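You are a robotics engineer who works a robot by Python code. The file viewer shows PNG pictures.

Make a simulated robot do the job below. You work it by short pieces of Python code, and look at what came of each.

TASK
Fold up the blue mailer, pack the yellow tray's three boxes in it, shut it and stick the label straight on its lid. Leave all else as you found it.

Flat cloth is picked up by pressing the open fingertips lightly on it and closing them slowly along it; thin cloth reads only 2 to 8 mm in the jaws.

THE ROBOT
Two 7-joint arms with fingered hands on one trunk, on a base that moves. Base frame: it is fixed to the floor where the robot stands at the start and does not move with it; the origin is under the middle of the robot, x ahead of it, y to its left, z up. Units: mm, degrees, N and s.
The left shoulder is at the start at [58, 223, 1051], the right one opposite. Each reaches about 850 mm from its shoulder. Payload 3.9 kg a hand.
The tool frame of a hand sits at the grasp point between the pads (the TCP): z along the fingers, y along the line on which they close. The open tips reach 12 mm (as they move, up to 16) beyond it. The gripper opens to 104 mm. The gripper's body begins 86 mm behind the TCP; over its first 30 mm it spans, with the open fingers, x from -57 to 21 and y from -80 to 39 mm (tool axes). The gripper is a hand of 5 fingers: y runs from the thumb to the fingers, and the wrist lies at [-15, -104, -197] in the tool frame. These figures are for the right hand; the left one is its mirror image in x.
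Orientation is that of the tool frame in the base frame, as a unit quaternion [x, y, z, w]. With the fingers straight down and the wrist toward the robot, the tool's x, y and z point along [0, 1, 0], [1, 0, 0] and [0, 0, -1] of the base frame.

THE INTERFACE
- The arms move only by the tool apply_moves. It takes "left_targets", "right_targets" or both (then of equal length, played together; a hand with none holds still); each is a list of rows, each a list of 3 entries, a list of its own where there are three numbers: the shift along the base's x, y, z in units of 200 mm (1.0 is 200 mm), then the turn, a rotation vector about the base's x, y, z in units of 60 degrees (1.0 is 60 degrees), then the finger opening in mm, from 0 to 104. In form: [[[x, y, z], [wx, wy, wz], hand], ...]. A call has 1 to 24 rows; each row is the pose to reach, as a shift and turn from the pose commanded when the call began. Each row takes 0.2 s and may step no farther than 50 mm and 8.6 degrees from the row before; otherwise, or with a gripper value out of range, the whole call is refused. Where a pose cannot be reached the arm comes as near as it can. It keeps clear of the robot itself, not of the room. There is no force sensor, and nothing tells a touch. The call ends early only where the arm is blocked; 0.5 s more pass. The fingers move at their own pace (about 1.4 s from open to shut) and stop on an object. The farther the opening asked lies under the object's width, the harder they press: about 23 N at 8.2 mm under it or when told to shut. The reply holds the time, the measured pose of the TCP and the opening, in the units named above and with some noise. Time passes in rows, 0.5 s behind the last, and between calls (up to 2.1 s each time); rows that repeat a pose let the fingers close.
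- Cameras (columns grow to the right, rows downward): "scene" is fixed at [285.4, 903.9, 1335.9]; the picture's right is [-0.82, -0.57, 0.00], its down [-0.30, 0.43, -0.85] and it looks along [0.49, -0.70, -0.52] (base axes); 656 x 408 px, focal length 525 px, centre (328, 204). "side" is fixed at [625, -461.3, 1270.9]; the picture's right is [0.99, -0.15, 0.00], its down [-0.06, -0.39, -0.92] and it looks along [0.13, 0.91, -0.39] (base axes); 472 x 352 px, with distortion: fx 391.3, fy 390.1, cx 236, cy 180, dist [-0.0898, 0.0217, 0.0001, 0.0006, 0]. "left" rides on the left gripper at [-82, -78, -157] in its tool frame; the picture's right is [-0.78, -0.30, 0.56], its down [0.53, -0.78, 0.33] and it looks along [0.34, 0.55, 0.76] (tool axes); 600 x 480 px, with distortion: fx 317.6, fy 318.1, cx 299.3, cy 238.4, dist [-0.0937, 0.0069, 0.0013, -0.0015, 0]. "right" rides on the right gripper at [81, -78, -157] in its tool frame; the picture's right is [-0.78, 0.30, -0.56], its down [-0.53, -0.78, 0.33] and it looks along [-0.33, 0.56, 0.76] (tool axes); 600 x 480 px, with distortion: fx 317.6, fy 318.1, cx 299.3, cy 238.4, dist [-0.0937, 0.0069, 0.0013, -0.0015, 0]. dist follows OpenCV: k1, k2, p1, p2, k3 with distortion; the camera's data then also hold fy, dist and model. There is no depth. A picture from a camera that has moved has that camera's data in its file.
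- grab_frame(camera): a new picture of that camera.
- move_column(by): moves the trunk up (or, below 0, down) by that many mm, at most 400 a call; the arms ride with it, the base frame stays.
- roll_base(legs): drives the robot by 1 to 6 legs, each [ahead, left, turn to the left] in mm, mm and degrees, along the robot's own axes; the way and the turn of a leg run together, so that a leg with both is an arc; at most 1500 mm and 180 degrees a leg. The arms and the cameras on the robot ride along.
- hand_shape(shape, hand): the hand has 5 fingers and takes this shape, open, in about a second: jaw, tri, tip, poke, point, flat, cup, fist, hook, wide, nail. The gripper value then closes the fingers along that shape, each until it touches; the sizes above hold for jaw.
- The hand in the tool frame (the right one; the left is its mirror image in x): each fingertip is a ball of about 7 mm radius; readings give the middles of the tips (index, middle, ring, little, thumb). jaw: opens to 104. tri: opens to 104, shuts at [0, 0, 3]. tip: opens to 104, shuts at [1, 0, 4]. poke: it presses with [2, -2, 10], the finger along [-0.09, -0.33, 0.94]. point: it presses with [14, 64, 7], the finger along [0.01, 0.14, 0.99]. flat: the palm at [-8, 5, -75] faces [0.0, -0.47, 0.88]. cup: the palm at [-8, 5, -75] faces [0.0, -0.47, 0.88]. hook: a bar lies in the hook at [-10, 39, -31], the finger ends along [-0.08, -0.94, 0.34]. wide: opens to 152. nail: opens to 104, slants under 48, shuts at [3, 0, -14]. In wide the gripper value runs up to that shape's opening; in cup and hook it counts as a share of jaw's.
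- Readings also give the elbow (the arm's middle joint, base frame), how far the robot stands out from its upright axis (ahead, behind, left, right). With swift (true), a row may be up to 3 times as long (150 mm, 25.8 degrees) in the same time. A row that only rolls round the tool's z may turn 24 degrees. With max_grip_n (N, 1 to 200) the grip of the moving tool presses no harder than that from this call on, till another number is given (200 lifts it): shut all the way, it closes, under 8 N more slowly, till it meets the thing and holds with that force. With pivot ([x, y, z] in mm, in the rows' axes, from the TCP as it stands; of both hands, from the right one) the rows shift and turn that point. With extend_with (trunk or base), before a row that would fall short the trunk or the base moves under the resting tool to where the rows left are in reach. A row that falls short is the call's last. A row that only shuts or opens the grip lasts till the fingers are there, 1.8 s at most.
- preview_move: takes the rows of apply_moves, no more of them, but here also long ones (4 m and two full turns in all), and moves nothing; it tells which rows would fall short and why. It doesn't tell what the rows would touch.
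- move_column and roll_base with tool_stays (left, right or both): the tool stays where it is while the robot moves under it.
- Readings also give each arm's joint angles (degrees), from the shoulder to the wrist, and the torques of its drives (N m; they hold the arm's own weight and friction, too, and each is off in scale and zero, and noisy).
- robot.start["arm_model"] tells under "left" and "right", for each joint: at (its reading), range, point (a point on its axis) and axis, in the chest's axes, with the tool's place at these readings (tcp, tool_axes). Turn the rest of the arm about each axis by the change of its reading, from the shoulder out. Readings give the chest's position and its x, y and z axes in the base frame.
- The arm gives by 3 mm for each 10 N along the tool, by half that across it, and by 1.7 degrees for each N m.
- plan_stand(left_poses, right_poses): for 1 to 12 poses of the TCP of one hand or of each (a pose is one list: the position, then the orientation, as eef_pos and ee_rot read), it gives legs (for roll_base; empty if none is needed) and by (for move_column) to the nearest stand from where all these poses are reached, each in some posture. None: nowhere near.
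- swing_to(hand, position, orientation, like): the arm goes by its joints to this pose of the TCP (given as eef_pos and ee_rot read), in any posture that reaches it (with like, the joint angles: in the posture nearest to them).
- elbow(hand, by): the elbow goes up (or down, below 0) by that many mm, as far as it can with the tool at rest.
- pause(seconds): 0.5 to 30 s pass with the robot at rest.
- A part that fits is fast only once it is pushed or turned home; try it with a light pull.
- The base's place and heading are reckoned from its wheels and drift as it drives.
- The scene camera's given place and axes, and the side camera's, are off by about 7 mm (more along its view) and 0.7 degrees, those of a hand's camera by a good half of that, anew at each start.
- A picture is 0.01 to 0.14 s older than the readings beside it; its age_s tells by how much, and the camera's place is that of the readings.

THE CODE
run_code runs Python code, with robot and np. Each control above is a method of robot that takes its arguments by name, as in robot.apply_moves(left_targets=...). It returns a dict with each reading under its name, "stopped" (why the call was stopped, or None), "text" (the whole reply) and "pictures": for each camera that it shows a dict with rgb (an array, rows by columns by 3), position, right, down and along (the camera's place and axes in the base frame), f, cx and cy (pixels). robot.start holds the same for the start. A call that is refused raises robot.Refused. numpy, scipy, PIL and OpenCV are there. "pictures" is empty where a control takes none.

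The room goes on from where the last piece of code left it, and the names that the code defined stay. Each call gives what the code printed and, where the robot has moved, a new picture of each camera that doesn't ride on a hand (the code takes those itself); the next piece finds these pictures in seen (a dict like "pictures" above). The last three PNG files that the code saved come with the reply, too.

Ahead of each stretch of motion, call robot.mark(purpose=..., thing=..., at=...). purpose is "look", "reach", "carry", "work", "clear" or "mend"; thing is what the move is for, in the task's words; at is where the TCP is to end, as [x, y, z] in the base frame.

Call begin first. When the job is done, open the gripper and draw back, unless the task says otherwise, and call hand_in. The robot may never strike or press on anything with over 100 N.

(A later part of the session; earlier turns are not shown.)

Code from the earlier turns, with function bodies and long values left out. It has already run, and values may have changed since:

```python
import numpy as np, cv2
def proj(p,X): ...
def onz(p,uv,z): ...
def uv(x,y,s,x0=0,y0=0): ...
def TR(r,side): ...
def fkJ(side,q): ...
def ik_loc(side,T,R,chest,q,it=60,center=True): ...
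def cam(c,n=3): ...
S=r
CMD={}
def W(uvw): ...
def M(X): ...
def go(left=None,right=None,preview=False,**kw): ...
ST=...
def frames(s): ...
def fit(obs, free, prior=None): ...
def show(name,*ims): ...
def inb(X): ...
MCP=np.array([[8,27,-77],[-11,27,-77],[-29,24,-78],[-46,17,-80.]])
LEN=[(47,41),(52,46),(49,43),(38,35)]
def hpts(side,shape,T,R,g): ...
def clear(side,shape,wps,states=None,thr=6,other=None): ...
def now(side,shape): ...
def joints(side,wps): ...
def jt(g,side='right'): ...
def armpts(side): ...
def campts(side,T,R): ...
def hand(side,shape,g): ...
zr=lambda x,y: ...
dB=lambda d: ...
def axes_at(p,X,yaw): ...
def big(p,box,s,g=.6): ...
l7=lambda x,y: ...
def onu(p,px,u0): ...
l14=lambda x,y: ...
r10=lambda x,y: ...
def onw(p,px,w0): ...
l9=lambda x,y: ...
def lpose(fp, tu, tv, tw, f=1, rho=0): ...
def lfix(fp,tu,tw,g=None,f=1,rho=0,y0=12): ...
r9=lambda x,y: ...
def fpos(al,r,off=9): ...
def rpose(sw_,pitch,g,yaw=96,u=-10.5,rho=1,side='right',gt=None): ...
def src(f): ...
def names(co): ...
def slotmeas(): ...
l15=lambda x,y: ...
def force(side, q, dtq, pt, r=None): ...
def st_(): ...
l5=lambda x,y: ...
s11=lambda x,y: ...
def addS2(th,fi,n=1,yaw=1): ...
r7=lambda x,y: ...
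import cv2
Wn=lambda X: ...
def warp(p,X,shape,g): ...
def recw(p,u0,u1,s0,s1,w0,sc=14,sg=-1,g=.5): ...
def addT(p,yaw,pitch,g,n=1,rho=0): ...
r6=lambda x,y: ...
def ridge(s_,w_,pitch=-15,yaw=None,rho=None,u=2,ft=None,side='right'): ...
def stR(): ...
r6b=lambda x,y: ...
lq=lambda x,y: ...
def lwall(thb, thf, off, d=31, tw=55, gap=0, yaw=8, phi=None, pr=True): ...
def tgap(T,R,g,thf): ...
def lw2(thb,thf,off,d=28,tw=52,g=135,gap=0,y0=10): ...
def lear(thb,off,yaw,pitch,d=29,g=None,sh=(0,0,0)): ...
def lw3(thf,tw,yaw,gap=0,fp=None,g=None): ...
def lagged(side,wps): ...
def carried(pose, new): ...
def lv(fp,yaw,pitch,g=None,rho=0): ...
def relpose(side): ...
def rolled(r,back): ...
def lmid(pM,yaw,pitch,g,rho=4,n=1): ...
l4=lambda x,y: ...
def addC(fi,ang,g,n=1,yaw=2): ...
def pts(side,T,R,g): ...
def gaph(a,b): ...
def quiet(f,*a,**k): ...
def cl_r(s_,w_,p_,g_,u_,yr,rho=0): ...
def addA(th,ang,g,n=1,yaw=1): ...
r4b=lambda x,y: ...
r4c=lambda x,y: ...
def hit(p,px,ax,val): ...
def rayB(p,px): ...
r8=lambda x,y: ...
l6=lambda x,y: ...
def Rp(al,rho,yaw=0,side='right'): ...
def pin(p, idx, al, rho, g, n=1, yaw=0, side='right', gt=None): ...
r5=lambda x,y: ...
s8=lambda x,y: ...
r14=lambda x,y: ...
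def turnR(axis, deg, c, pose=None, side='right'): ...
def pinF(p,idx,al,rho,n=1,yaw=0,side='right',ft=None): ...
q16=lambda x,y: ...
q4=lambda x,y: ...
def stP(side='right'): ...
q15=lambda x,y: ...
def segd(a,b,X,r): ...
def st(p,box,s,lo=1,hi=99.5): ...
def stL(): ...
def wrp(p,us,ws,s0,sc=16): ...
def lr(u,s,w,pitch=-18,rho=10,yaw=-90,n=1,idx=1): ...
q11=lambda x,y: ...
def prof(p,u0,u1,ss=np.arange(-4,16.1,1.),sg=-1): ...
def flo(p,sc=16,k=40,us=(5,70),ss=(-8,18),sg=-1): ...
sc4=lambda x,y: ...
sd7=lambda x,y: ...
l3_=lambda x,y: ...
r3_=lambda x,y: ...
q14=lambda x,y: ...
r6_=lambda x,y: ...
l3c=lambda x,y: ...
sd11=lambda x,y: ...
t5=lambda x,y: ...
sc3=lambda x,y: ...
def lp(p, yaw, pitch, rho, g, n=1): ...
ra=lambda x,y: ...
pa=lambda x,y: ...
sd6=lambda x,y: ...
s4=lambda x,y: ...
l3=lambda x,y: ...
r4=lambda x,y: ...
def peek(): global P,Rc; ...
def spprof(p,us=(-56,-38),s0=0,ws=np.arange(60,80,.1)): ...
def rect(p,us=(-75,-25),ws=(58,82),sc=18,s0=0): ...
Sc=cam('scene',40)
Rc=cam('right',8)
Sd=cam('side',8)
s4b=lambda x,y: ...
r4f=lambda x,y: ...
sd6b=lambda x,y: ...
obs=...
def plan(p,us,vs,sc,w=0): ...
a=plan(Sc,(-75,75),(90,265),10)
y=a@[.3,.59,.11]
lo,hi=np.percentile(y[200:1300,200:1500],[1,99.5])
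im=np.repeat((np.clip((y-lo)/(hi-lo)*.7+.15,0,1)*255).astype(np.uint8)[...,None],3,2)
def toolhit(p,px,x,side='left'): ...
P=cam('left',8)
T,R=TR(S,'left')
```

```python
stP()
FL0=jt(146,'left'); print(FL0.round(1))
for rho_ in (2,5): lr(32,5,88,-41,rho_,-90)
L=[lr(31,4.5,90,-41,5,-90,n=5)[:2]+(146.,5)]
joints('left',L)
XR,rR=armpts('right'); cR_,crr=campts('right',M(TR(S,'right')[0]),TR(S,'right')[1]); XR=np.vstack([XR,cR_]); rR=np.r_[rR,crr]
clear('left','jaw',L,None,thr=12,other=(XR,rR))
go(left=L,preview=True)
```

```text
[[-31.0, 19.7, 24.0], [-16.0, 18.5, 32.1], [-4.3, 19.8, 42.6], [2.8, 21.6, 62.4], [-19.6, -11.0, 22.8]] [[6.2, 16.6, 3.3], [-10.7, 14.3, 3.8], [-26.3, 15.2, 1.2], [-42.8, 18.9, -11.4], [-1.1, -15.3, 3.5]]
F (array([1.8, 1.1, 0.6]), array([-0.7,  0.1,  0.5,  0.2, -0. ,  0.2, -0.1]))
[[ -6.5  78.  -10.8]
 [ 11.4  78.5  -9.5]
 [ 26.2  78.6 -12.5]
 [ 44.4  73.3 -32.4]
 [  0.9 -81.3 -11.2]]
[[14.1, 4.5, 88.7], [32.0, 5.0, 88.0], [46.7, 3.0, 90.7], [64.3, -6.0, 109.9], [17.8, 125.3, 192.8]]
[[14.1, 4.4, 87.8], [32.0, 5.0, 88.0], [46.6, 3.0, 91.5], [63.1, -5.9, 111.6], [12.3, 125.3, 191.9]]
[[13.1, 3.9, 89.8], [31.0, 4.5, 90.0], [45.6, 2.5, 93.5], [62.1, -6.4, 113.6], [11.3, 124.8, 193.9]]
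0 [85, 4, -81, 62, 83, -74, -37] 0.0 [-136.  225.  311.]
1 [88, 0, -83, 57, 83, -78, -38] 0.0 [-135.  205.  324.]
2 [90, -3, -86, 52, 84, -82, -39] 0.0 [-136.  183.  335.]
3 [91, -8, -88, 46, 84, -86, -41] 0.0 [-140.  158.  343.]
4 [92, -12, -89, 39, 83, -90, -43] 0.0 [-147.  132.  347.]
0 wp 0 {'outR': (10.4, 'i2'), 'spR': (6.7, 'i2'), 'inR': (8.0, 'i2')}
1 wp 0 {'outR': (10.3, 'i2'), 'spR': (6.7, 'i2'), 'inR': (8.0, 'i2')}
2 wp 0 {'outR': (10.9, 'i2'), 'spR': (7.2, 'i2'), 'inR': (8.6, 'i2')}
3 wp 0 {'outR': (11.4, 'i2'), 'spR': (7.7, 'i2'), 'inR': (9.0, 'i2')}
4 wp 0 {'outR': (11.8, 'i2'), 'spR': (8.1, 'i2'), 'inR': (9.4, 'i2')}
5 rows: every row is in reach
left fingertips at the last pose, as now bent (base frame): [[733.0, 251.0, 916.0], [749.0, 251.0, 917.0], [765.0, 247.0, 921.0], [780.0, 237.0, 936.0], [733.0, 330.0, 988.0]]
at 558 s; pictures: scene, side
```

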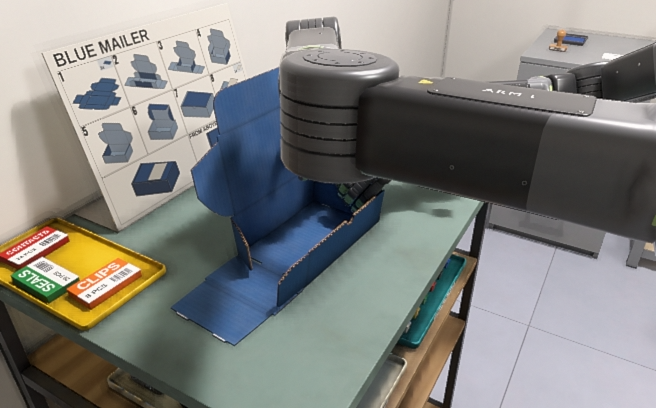

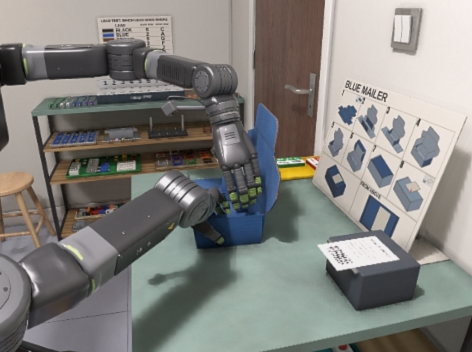

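```python
robot.mark(purpose='reach',thing='blue mailer right side wall (its top)',at=[float(x) for x in W(L[-1][0])])
go(left=L,right=[(M(CMD['right'][0])+dB([0,-1.5,0]),None,0.,2)],max_grip_n=9)
tqL=np.array(S['left_joint torques']); stP(); stL()
Sc=cam('scene',8); P=cam('left',10); Rc=cam('right',10); Sd=cam('side',8)
show('a.png',big(Sd,(150,70,300,260),6,g=.6),big(Sc,(155,55,405,355),4,g=.7))
show('b.png',big(P,(90,110,600,480),3,g=.45))
show('l.png',big(Rc,(210,70,460,400),4,g=.4))
```

```text
left tcp [ 66.19 -42.21 130.31] err [ 0.7   0.62 -0.88] 0.9deg g 145.1 q [ 95. -14. -98.  37.  92. -87. -44.] tq [20.35, 0.48, 4.29, -0.79, 0.06, 0.32, -0.14]
   tips [[57.8, -108.4, 84.9], [74.3, -109.9, 85.8], [91.2, -112.5, 89.4], [105.3, -124.4, 109.2], [66.3, 10.3, 191.3]]
right tcp [  18.9  -107.02   25.81] err [-0.41 -0.52 -0.31] 0.2deg g 9.2 q [ 46.  46. -56. 101.  82. -42. -68.] tq [13.43, 4.69, 6.05, 4.93, 0.45, 1.07, 0.15]
   tips [[13.5, -94.7, 22.9], [29.5, -97.2, 29.0], [42.2, -99.3, 42.1], [48.0, -99.5, 60.0], [20.6, -115.2, 23.3]]
  >> left joints allow a turn about the tool's z of: [10.0, -120.0]
  >> right joints allow a turn about the tool's z of: [100.0, -80.0]
[[-31.4, 13.2, 24.8], [-15.3, 12.2, 30.9], [-2.4, 11.3, 44.1], [3.4, 11.8, 61.9], [-22.5, -6.6, 25.3]] [[6.3, 12.1, 1.8], [-10.5, 9.4, 4.5], [-28.2, 8.4, -0.3], [-42.5, 10.6, -12.3], [-0.3, -8.6, 1.6]]
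F (array([ 1. ,  0.4, -0.5]), array([ 0.1,  0.1, -0.1, -0.1,  0.1,  0.1, -0.1]))
L [[13.9, 4.0, 86.9], [30.5, 4.0, 87.8], [47.6, 2.8, 91.4], [62.6, -7.7, 111.3], [11.9, 123.7, 192.4]] [[-6.1, 79.7, -11.0], [10.5, 80.0, -10.6], [27.8, 79.4, -12.9], [44.5, 74.9, -33.8], [0.4, -79.8, -10.6]]
FL (array([0., 0., 0.]), array([0., 0., 0., 0., 0., 0., 0.]))
at 560 s; pictures: scene, side, a.png, b.png, l.png
```

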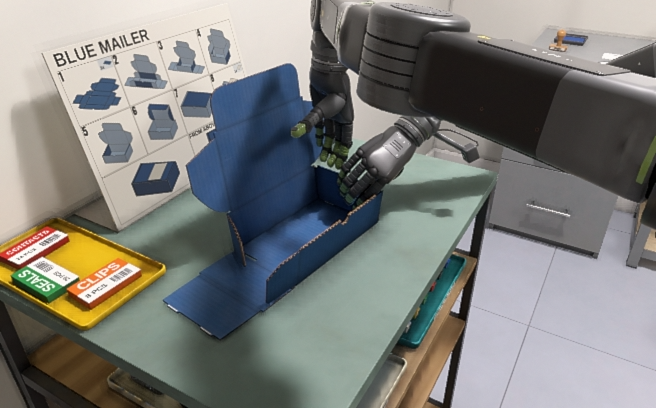

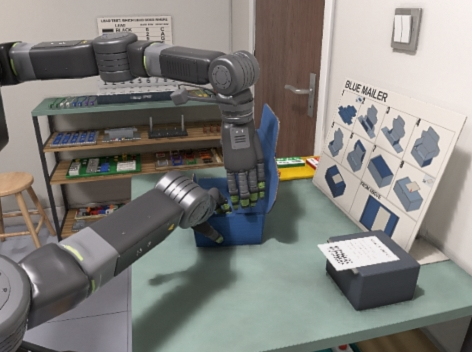

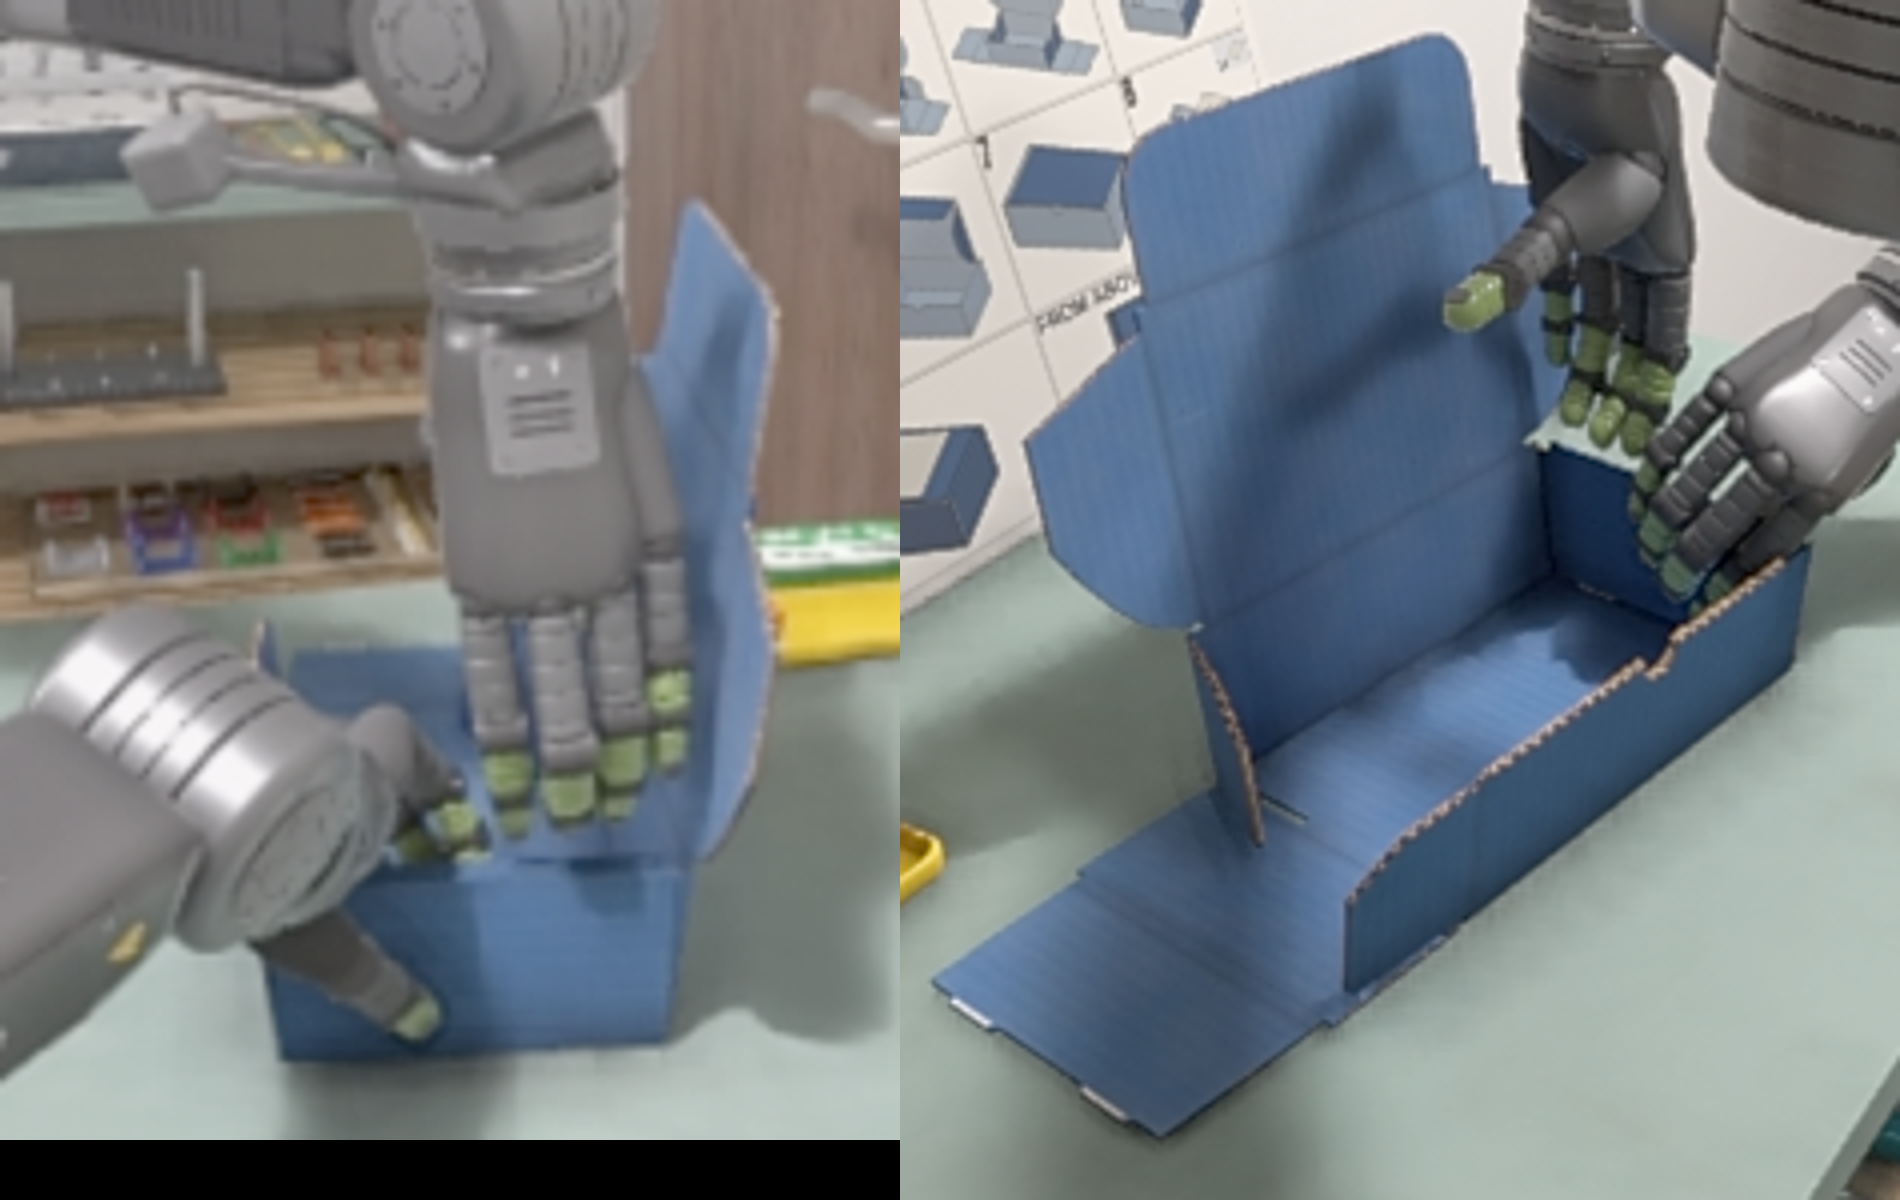

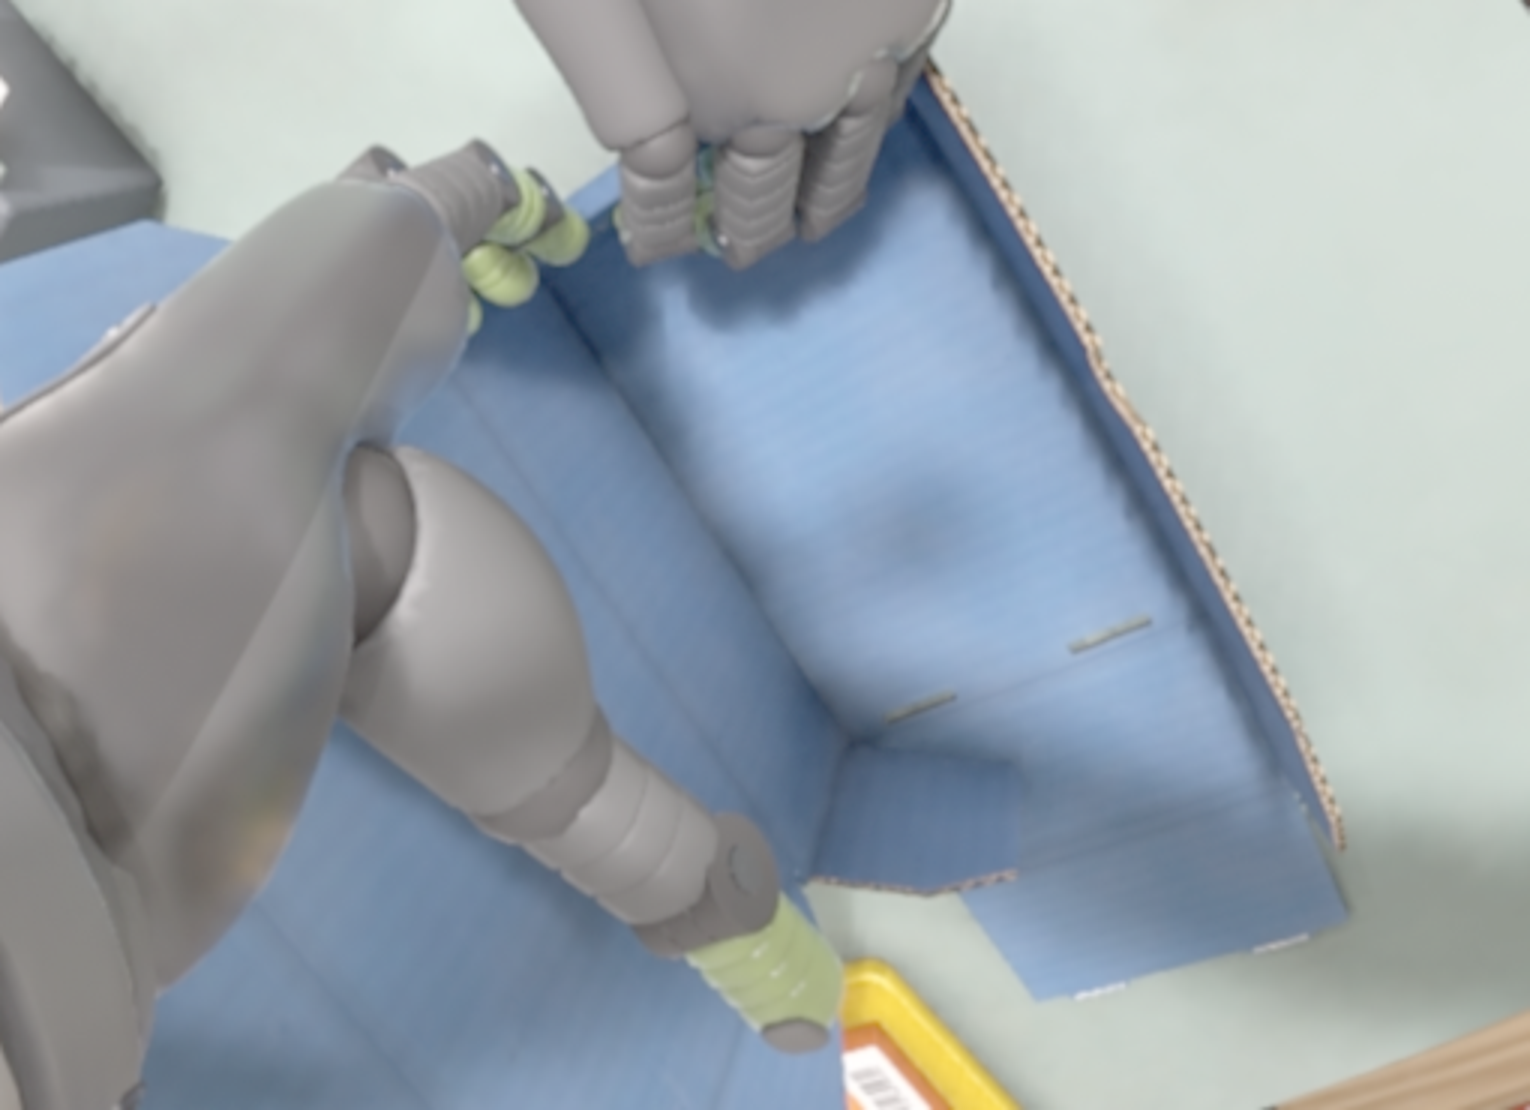

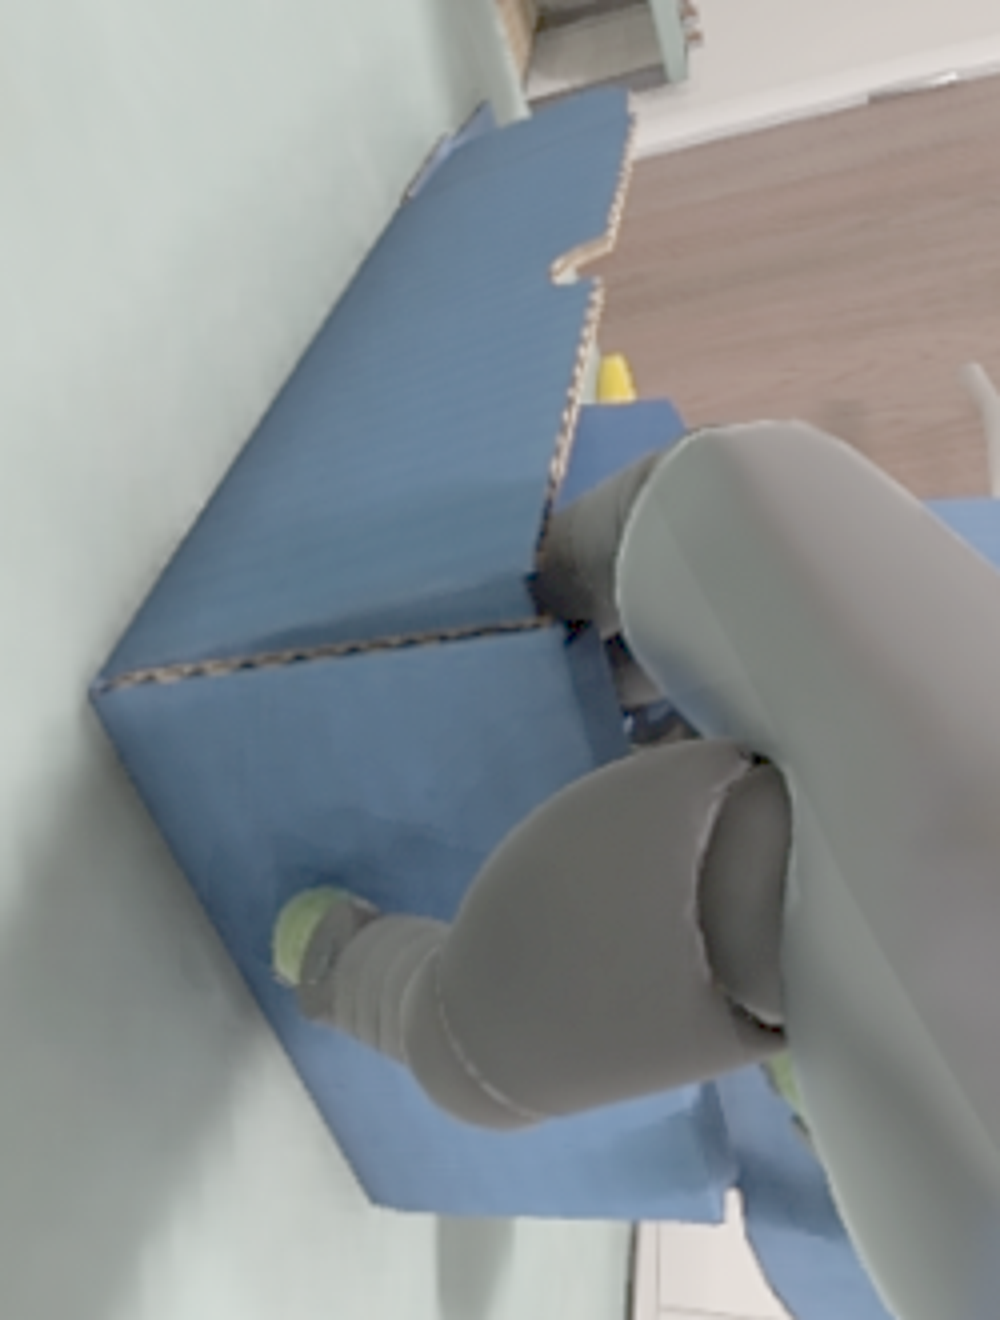

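```python
obs=[(Sc,s4b(932,983),'inL',(60,248,-1)),(Sc,s4b(1160,1138),'inL',(-60,248,-1)),(Sc,s4b(1025,442),'dustL',(236,155.3)),(Sc,s4b(1348,903),'earLF',(-116.5,166.7)),(Sc,s4b(1347,993),'earLF',(-72,166.7)),(Sc,s4b(1672,637),'front',(-134,-11,-1)),
(Sc,s4b(1261,847),'earLB',(71,166.7)),(Sc,s4b(1793,667),'outR',(-68,-107,-2)),
(P,l3(1069,647),'base',(-21.2,98.8)),(P,l3(1153,624),'base',(-48.8,103.3)),(P,l3(886,718),'base',(48.8,98.8)),(P,l3(957,698),'base',(21.2,103.3)),(P,l3(1350,915),'inL',(-60,249)),(P,l3(1037,1001),'inL',(60,249)),
(Rc,r4f(89,690),'outR',(-68,-107,-2)),(Rc,r4f(373,1205),'outR',(68,-107,-2)),(Rc,r4f(603,280),'front',(-134,-11,-1)),(Rc,r4f(722,1222),'outR',(68,-176.5,-2)),(Rc,r4f(556,625),'outR',(-68,-176.5,-2)),(Sd,sd6b(281,1060),'outR',(-68,-107,-2)),(Sd,sd6b(666,1043),'outR',(68,-107,-2))]
fit(obs,['u','v','w','roll','yaw','front','back','earLF','earLB','outR']); yB=ST['yaw']; stP(); stL()
show('a.png',big(P,(235,140,325,230),12,g=.45))
print(inb(M(P['position'])))
```

```text
{'u': 58.3, 'v': -3.2, 'w': -1.5, 'roll': 0.3, 'yaw': -9.0, 'front': 84.2, 'back': 83.5, 'earLF': 3.0, 'earLB': 64.9, 'outR': 91.7} res [[-0.6, -1.2], [-1.4, -0.4], [-0.6, 0.5], [-0.9, 1.1], [-1.1, 1.9], [1.5, 2.7], [0.3, 1.0], [0.8, 1.6], [0.7, -1.1], [1.2, -0.2], [0.1, -1.5], [1.8, -0.2], [-0.3, 3.5], [1.0, 2.0], [-0.9, 1.1], [1.5, 3.8], [-2.7, 1.9], [1.9, 0.7], [1.4, -0.5], [-1.2, 1.0], [0.0, 0.9]]
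[[-29.9, 9.8, 26.1], [-13.7, 9.9, 32.1], [-0.9, 9.9, 45.2], [4.9, 10.7, 63.1], [-19.6, -9.3, 26.5]] [[6.3, 12.1, 1.8], [-10.5, 9.4, 4.5], [-28.2, 8.4, -0.3], [-42.5, 10.6, -12.3], [-0.3, -8.6, 1.6]]
F (array([ 1. ,  0.4, -0.5]), array([ 0.1,  0.1, -0.1, -0.1,  0.1,  0.1, -0.1]))
L [[16.0, 3.6, 88.1], [32.5, 4.7, 89.0], [49.6, 4.8, 92.5], [65.4, -4.7, 112.5], [5.8, 122.8, 193.8]] [[-6.1, 79.7, -11.0], [10.5, 80.0, -10.6], [27.8, 79.4, -12.9], [44.5, 74.9, -33.8], [0.4, -79.8, -10.6]]
FL (array([0., 0., 0.]), array([0., 0., 0., 0., 0., 0., 0.]))
[[-69.3  -89.58 297.95]]
at 560 s; pictures: a.png
```

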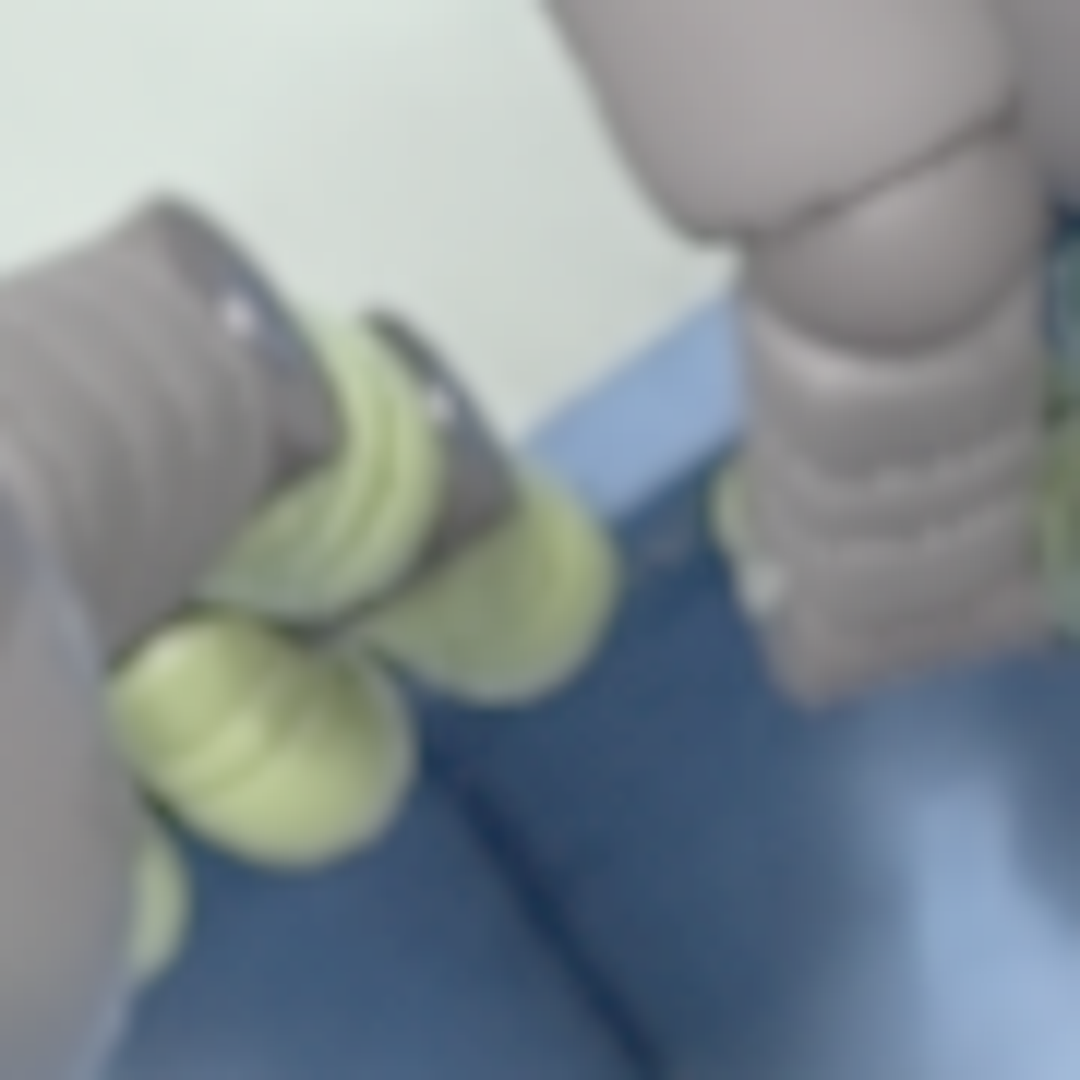

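```python
q12=lambda x,y:np.array(uv(x,y,12,235,140))
for nm,px,w_ in (('inner',(615,515),71.5),('inner',(735,432),71.5),('outer',(520,445),68.5),('outer',(735,285),68.5),('index',(500,585),87),('middle',(297,747),88)):
    X=hit(P,q12(*px),2,w_); print(nm,round(X[0],1),round(107+X[1],1))
```

```text
inner 15.9 4.2
inner 6.3 4.1
outer 19.9 -3.0
outer 2.1 -3.5
index 18.6 4.7
middle 35.2 5.8
at 560 s; pictures: none, as the robot has not moved
```

```python
FL0=np.array(S['left_fingertips'],float)
off=M(TR(S,'left')[0])-M(CMD['left'][0]); print(off)
L=[lr(31,1.9,84,-41,4,-90,n=1),lr(31,1.9,76,-41,4,-90,n=3)]
robot.mark(purpose='work',thing='blue mailer right side wall: press its top down',at=[float(x) for x in W(L[-1][0])])
R0_=Rc
go(left=L); stP(); stL()
def peek2(prev):
    global P,Rc
    P=cam('left',10); Rc=cam('right',12)
    show('a.png',rect(prev,ws=(58,84)),rect(Rc,ws=(58,84)))
    show('b.png',big(P,(235,140,325,230),11,g=.45),st(cam('scene',10),(290,135,375,225),11))
peek2(R0_)
```

```text
[ 0.7   0.62 -0.88]
[[14.4, 1.9, 83.3], [31.0, 1.9, 84.0], [48.1, 0.9, 87.3], [63.5, -9.3, 107.2], [13.6, 123.1, 187.1]]
[[14.4, 1.9, 75.3], [31.0, 1.9, 76.0], [48.1, 0.9, 79.3], [63.5, -9.3, 99.2], [13.6, 123.1, 179.1]]
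left tcp [ 71.89 -43.7  120.11] err [2.38 0.01 3.65] 0.4deg g 145.5 q [ 94. -15. -97.  35.  92. -86. -50.] tq [14.29, 0.52, 2.01, -0.39, -0.01, 0.26, -0.19]
   tips [[58.1, -110.4, 77.6], [74.1, -110.5, 79.2], [91.2, -118.1, 80.3], [104.4, -130.2, 100.2], [75.1, 10.6, 181.7]]
right tcp [  18.78 -107.31   25.71] err [-0.53 -0.81 -0.41] 0.3deg g 7.3 q [ 46.  46. -56. 101.  82. -42. -69.] tq [13.9, 4.88, 7.34, 5.04, 0.49, 0.93, 0.26]
   tips [[14.7, -95.2, 21.1], [29.3, -97.5, 28.9], [42.0, -99.6, 42.1], [48.7, -100.5, 60.6], [21.4, -116.2, 21.5]]
  >> left joints allow a turn about the tool's z of: [0.0, -110.0]
[[-28.6, 9.5, 24.2], [-13.8, 9.6, 32.1], [-1.0, 9.5, 45.2], [5.8, 9.8, 63.7], [-18.7, -10.2, 24.8]] [[6.1, 11.5, 3.9], [-10.5, 9.4, 4.5], [-28.2, 8.4, -0.3], [-43.6, 9.9, -12.5], [-0.2, -9.6, 3.3]]
F (array([ 2.1,  1.8, -2.6]), array([-0.1, -0.2,  0.5, -0.3,  0.1, -0.2,  0. ]))
L [[16.6, 1.6, 80.8], [32.4, 4.0, 82.3], [50.5, -0.8, 83.5], [65.5, -10.6, 103.5], [14.4, 124.4, 184.1]] [[-6.3, 79.1, -12.2], [9.6, 77.0, -11.0], [27.7, 80.8, -14.0], [44.1, 76.1, -34.7], [-0.9, -81.3, -11.7]]
FL (array([-0.3, -0.5, 11.6]), array([ 0.1, -0.2, -0.2,  0.1, -0.1, -0. , -0. ]))
at 561 s; pictures: scene, side, a.png, b.png
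```

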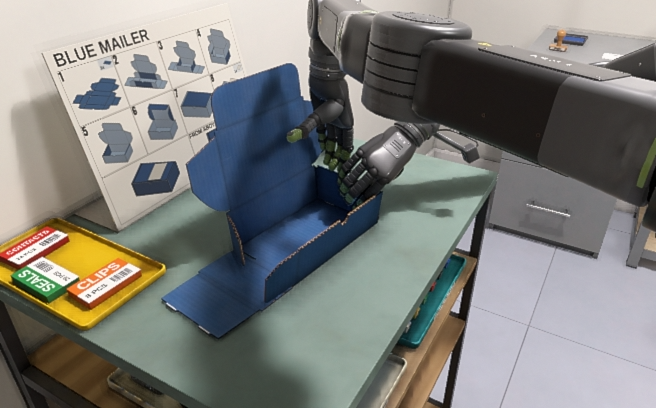

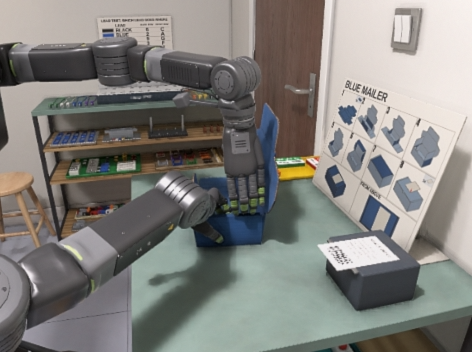

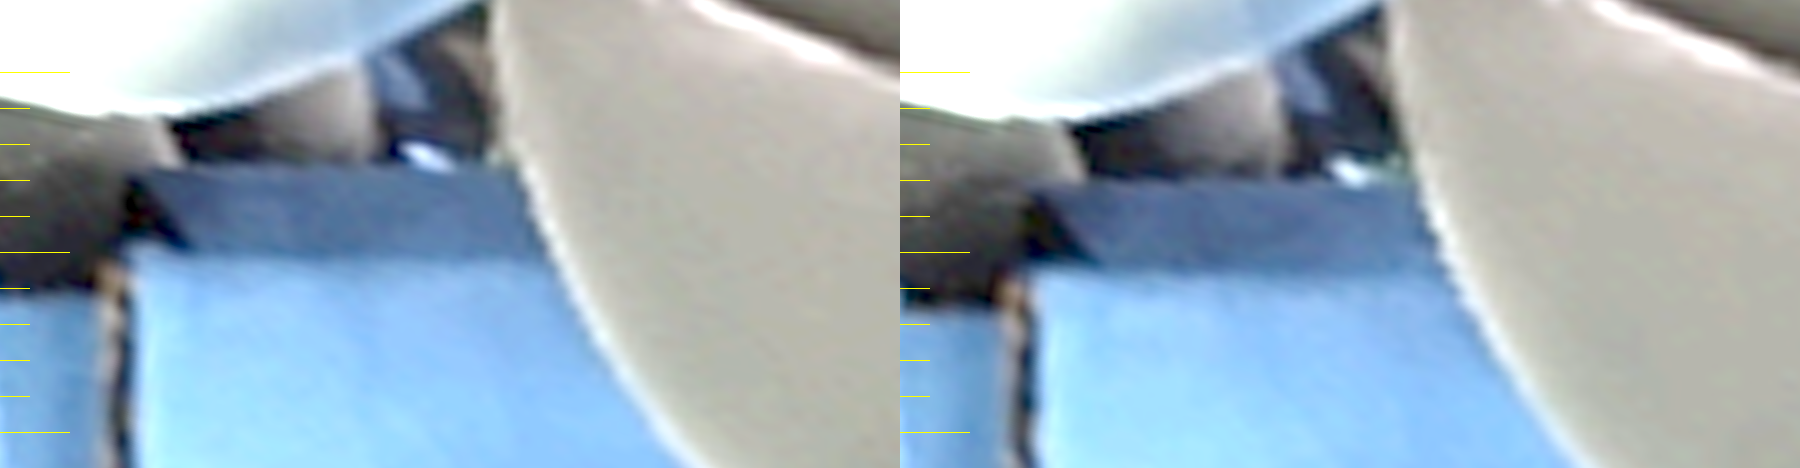

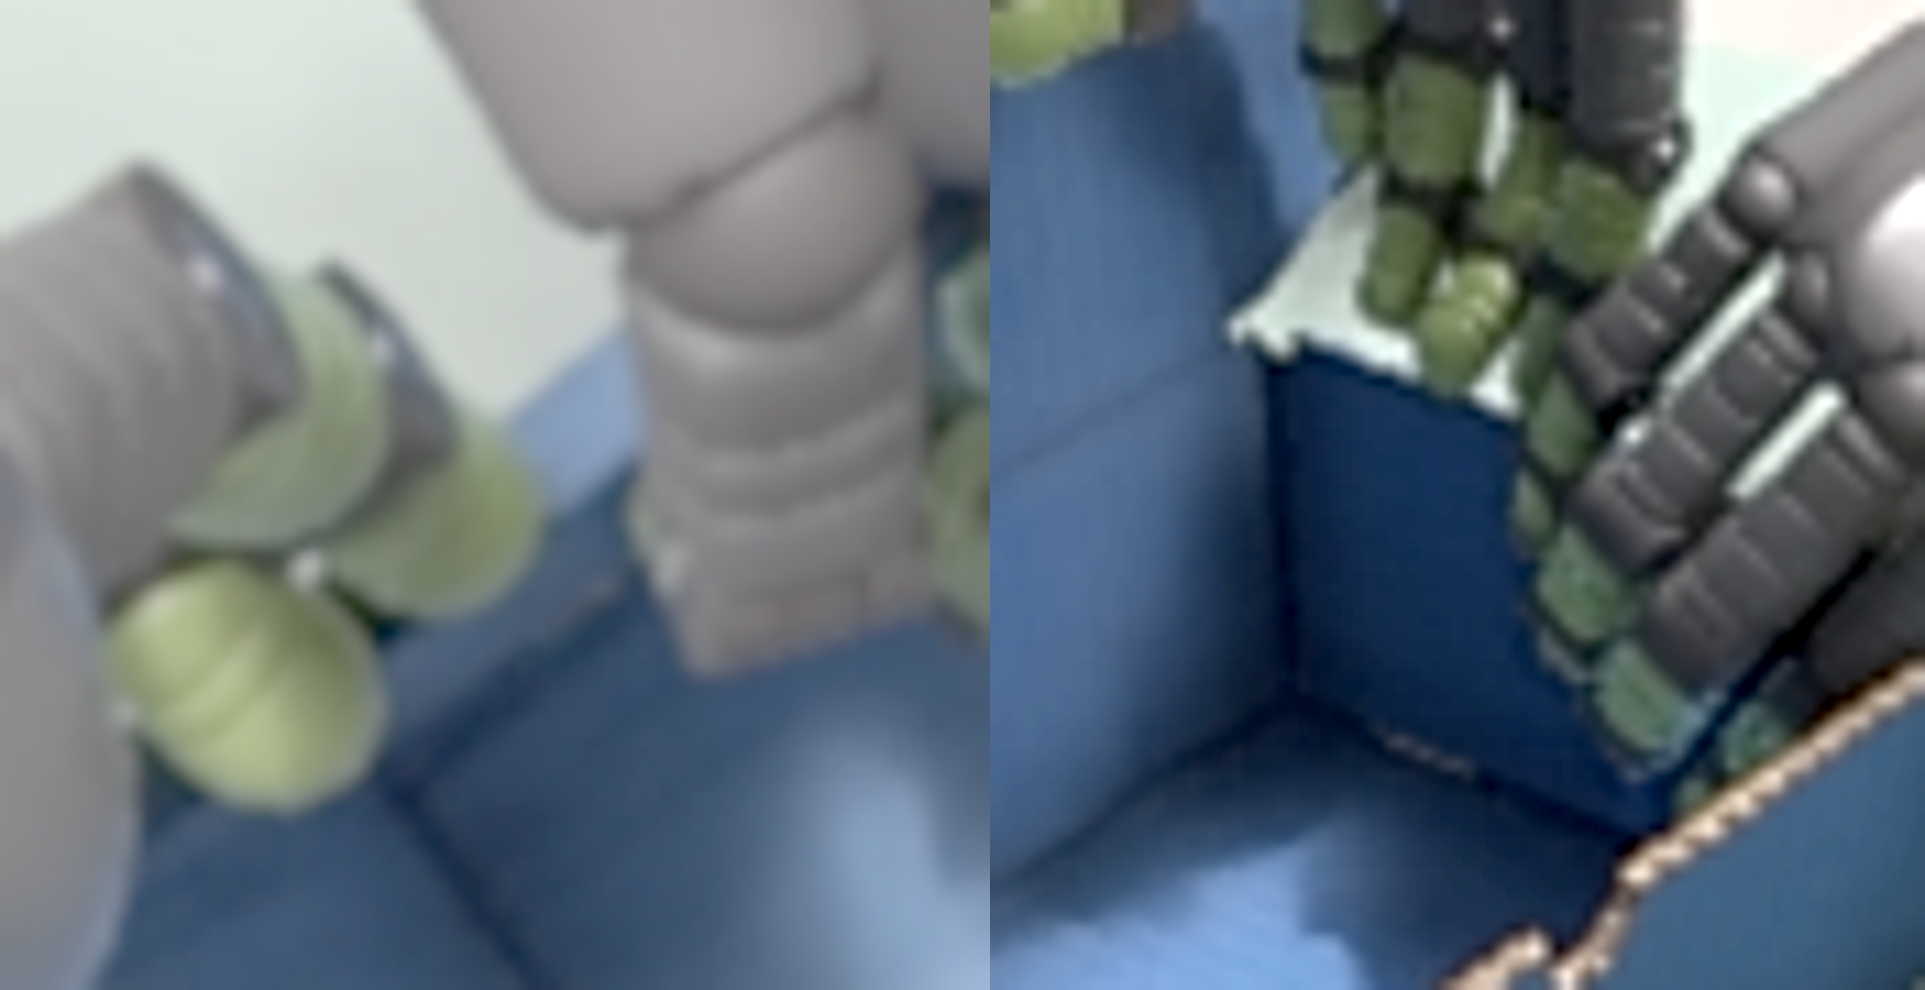

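```python
q11=lambda x,y:np.array(uv(x,y,11,235,140))
for nm,px,w_ in (('inner',(545,505),71.5),('inner',(635,440),71.5),('outer',(500,415),68.5),('outer',(620,325),68.5),('index',(440,515),80),('middle',(280,705),81),('tab',(590,595),0),('tab',(545,635),0),('band',(600,640),0),('band',(440,785),0)):
    X=hit(P,q11(*px),2,w_); print(nm,round(X[0],1),round(107+X[1],1))
print(inb(M(P['position'])))
P=cam('left',30)
show('a.png',flo(P,sc=14,ss=(-10,22)))
```

```text
inner 14.7 3.9
inner 7.0 4.2
outer 14.6 -3.0
outer 4.2 -2.7
index 17.7 1.1
middle 34.4 4.4
tab 42.8 5.2
tab 48.4 5.6
band 44.5 8.9
band 65.3 10.5
[[-66.31 -80.81 289.56]]
at 561 s; pictures: a.png
```

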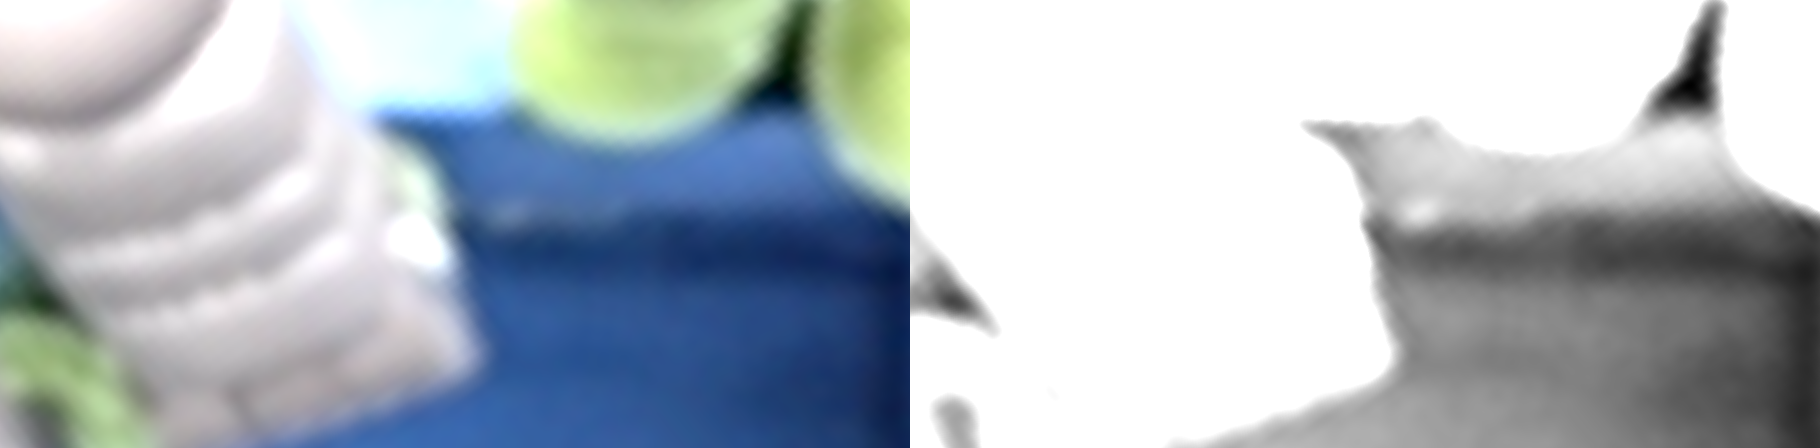

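```python
R1_=Rc
L=[lr(31,3.2,82,-41,5,-90,n=1),lr(30.5,4.4,81,-41,5,-90,n=1),lr(30,4.4,72,-41,5,-90,n=3)]
go(left=L,right=[(None,None,0.,1)],max_grip_n=3.5); stP(); stL()
peek2(R1_)
```

```text
[[14.4, 3.2, 81.1], [31.0, 3.2, 82.0], [48.0, 2.2, 85.6], [63.1, -8.0, 105.8], [11.8, 124.4, 184.8]]
[[13.9, 4.4, 80.1], [30.5, 4.4, 81.0], [47.5, 3.4, 84.6], [62.6, -6.8, 104.8], [11.3, 125.6, 183.8]]
[[13.4, 4.4, 71.1], [30.0, 4.4, 72.0], [47.0, 3.4, 75.6], [62.1, -6.8, 95.8], [10.8, 125.6, 174.8]]
left tcp [ 69.99 -41.23 121.71] err [ 1.83 -0.29  9.48] 1.2deg g 145.8 q [ 93. -12. -94.  40.  88. -86. -47.] tq [10.02, -0.38, 0.93, 0.38, 0.07, 0.42, -0.28]
   tips [[55.8, -107.5, 78.4], [74.8, -111.3, 79.1], [89.7, -116.3, 83.4], [102.6, -128.1, 103.7], [72.4, 14.1, 182.4]]
right tcp [  19.61 -106.98   25.61] err [ 0.3  -0.48 -0.51] 0.3deg g 7.6 q [ 46.  46. -56. 101.  83. -42. -69.] tq [12.9, 4.82, 7.23, 5.22, 0.62, 1.17, 0.22]
   tips [[15.4, -93.4, 21.2], [30.2, -97.2, 28.8], [42.5, -97.3, 41.0], [50.5, -100.5, 60.4], [21.9, -116.1, 21.3]]
  >> left joints allow a turn about the tool's z of: [10.0, -110.0]
  >> right joints allow a turn about the tool's z of: [100.0, -90.0]
[[-28.2, 11.4, 24.3], [-13.0, 10.0, 32.0], [-0.9, 11.9, 44.1], [7.5, 10.0, 63.6], [-18.2, -10.0, 24.6]] [[6.2, 13.0, 3.9], [-10.5, 9.4, 4.5], [-27.3, 10.3, 0.7], [-44.4, 9.6, -12.0], [0.1, -9.8, 3.2]]
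F (array([ 2. ,  1.1, -1.9]), array([-0.8,  0. ,  0.7, -0.1,  0.2,  0.2, -0. ]))
L [[13.9, 4.1, 81.6], [33.2, 3.4, 82.3], [48.7, 0.8, 86.6], [63.4, -8.8, 106.9], [11.2, 127.4, 184.8]] [[-7.4, 79.4, -10.4], [11.9, 80.6, -10.1], [27.7, 80.8, -14.0], [44.1, 76.1, -34.7], [-0.9, -81.3, -11.7]]
FL (array([-0.3,  1. , 19.4]), array([-0. , -0.3,  0. ,  0.6, -0.4, -0.1, -0.2]))
at 563 s; pictures: scene, side, a.png, b.png
```

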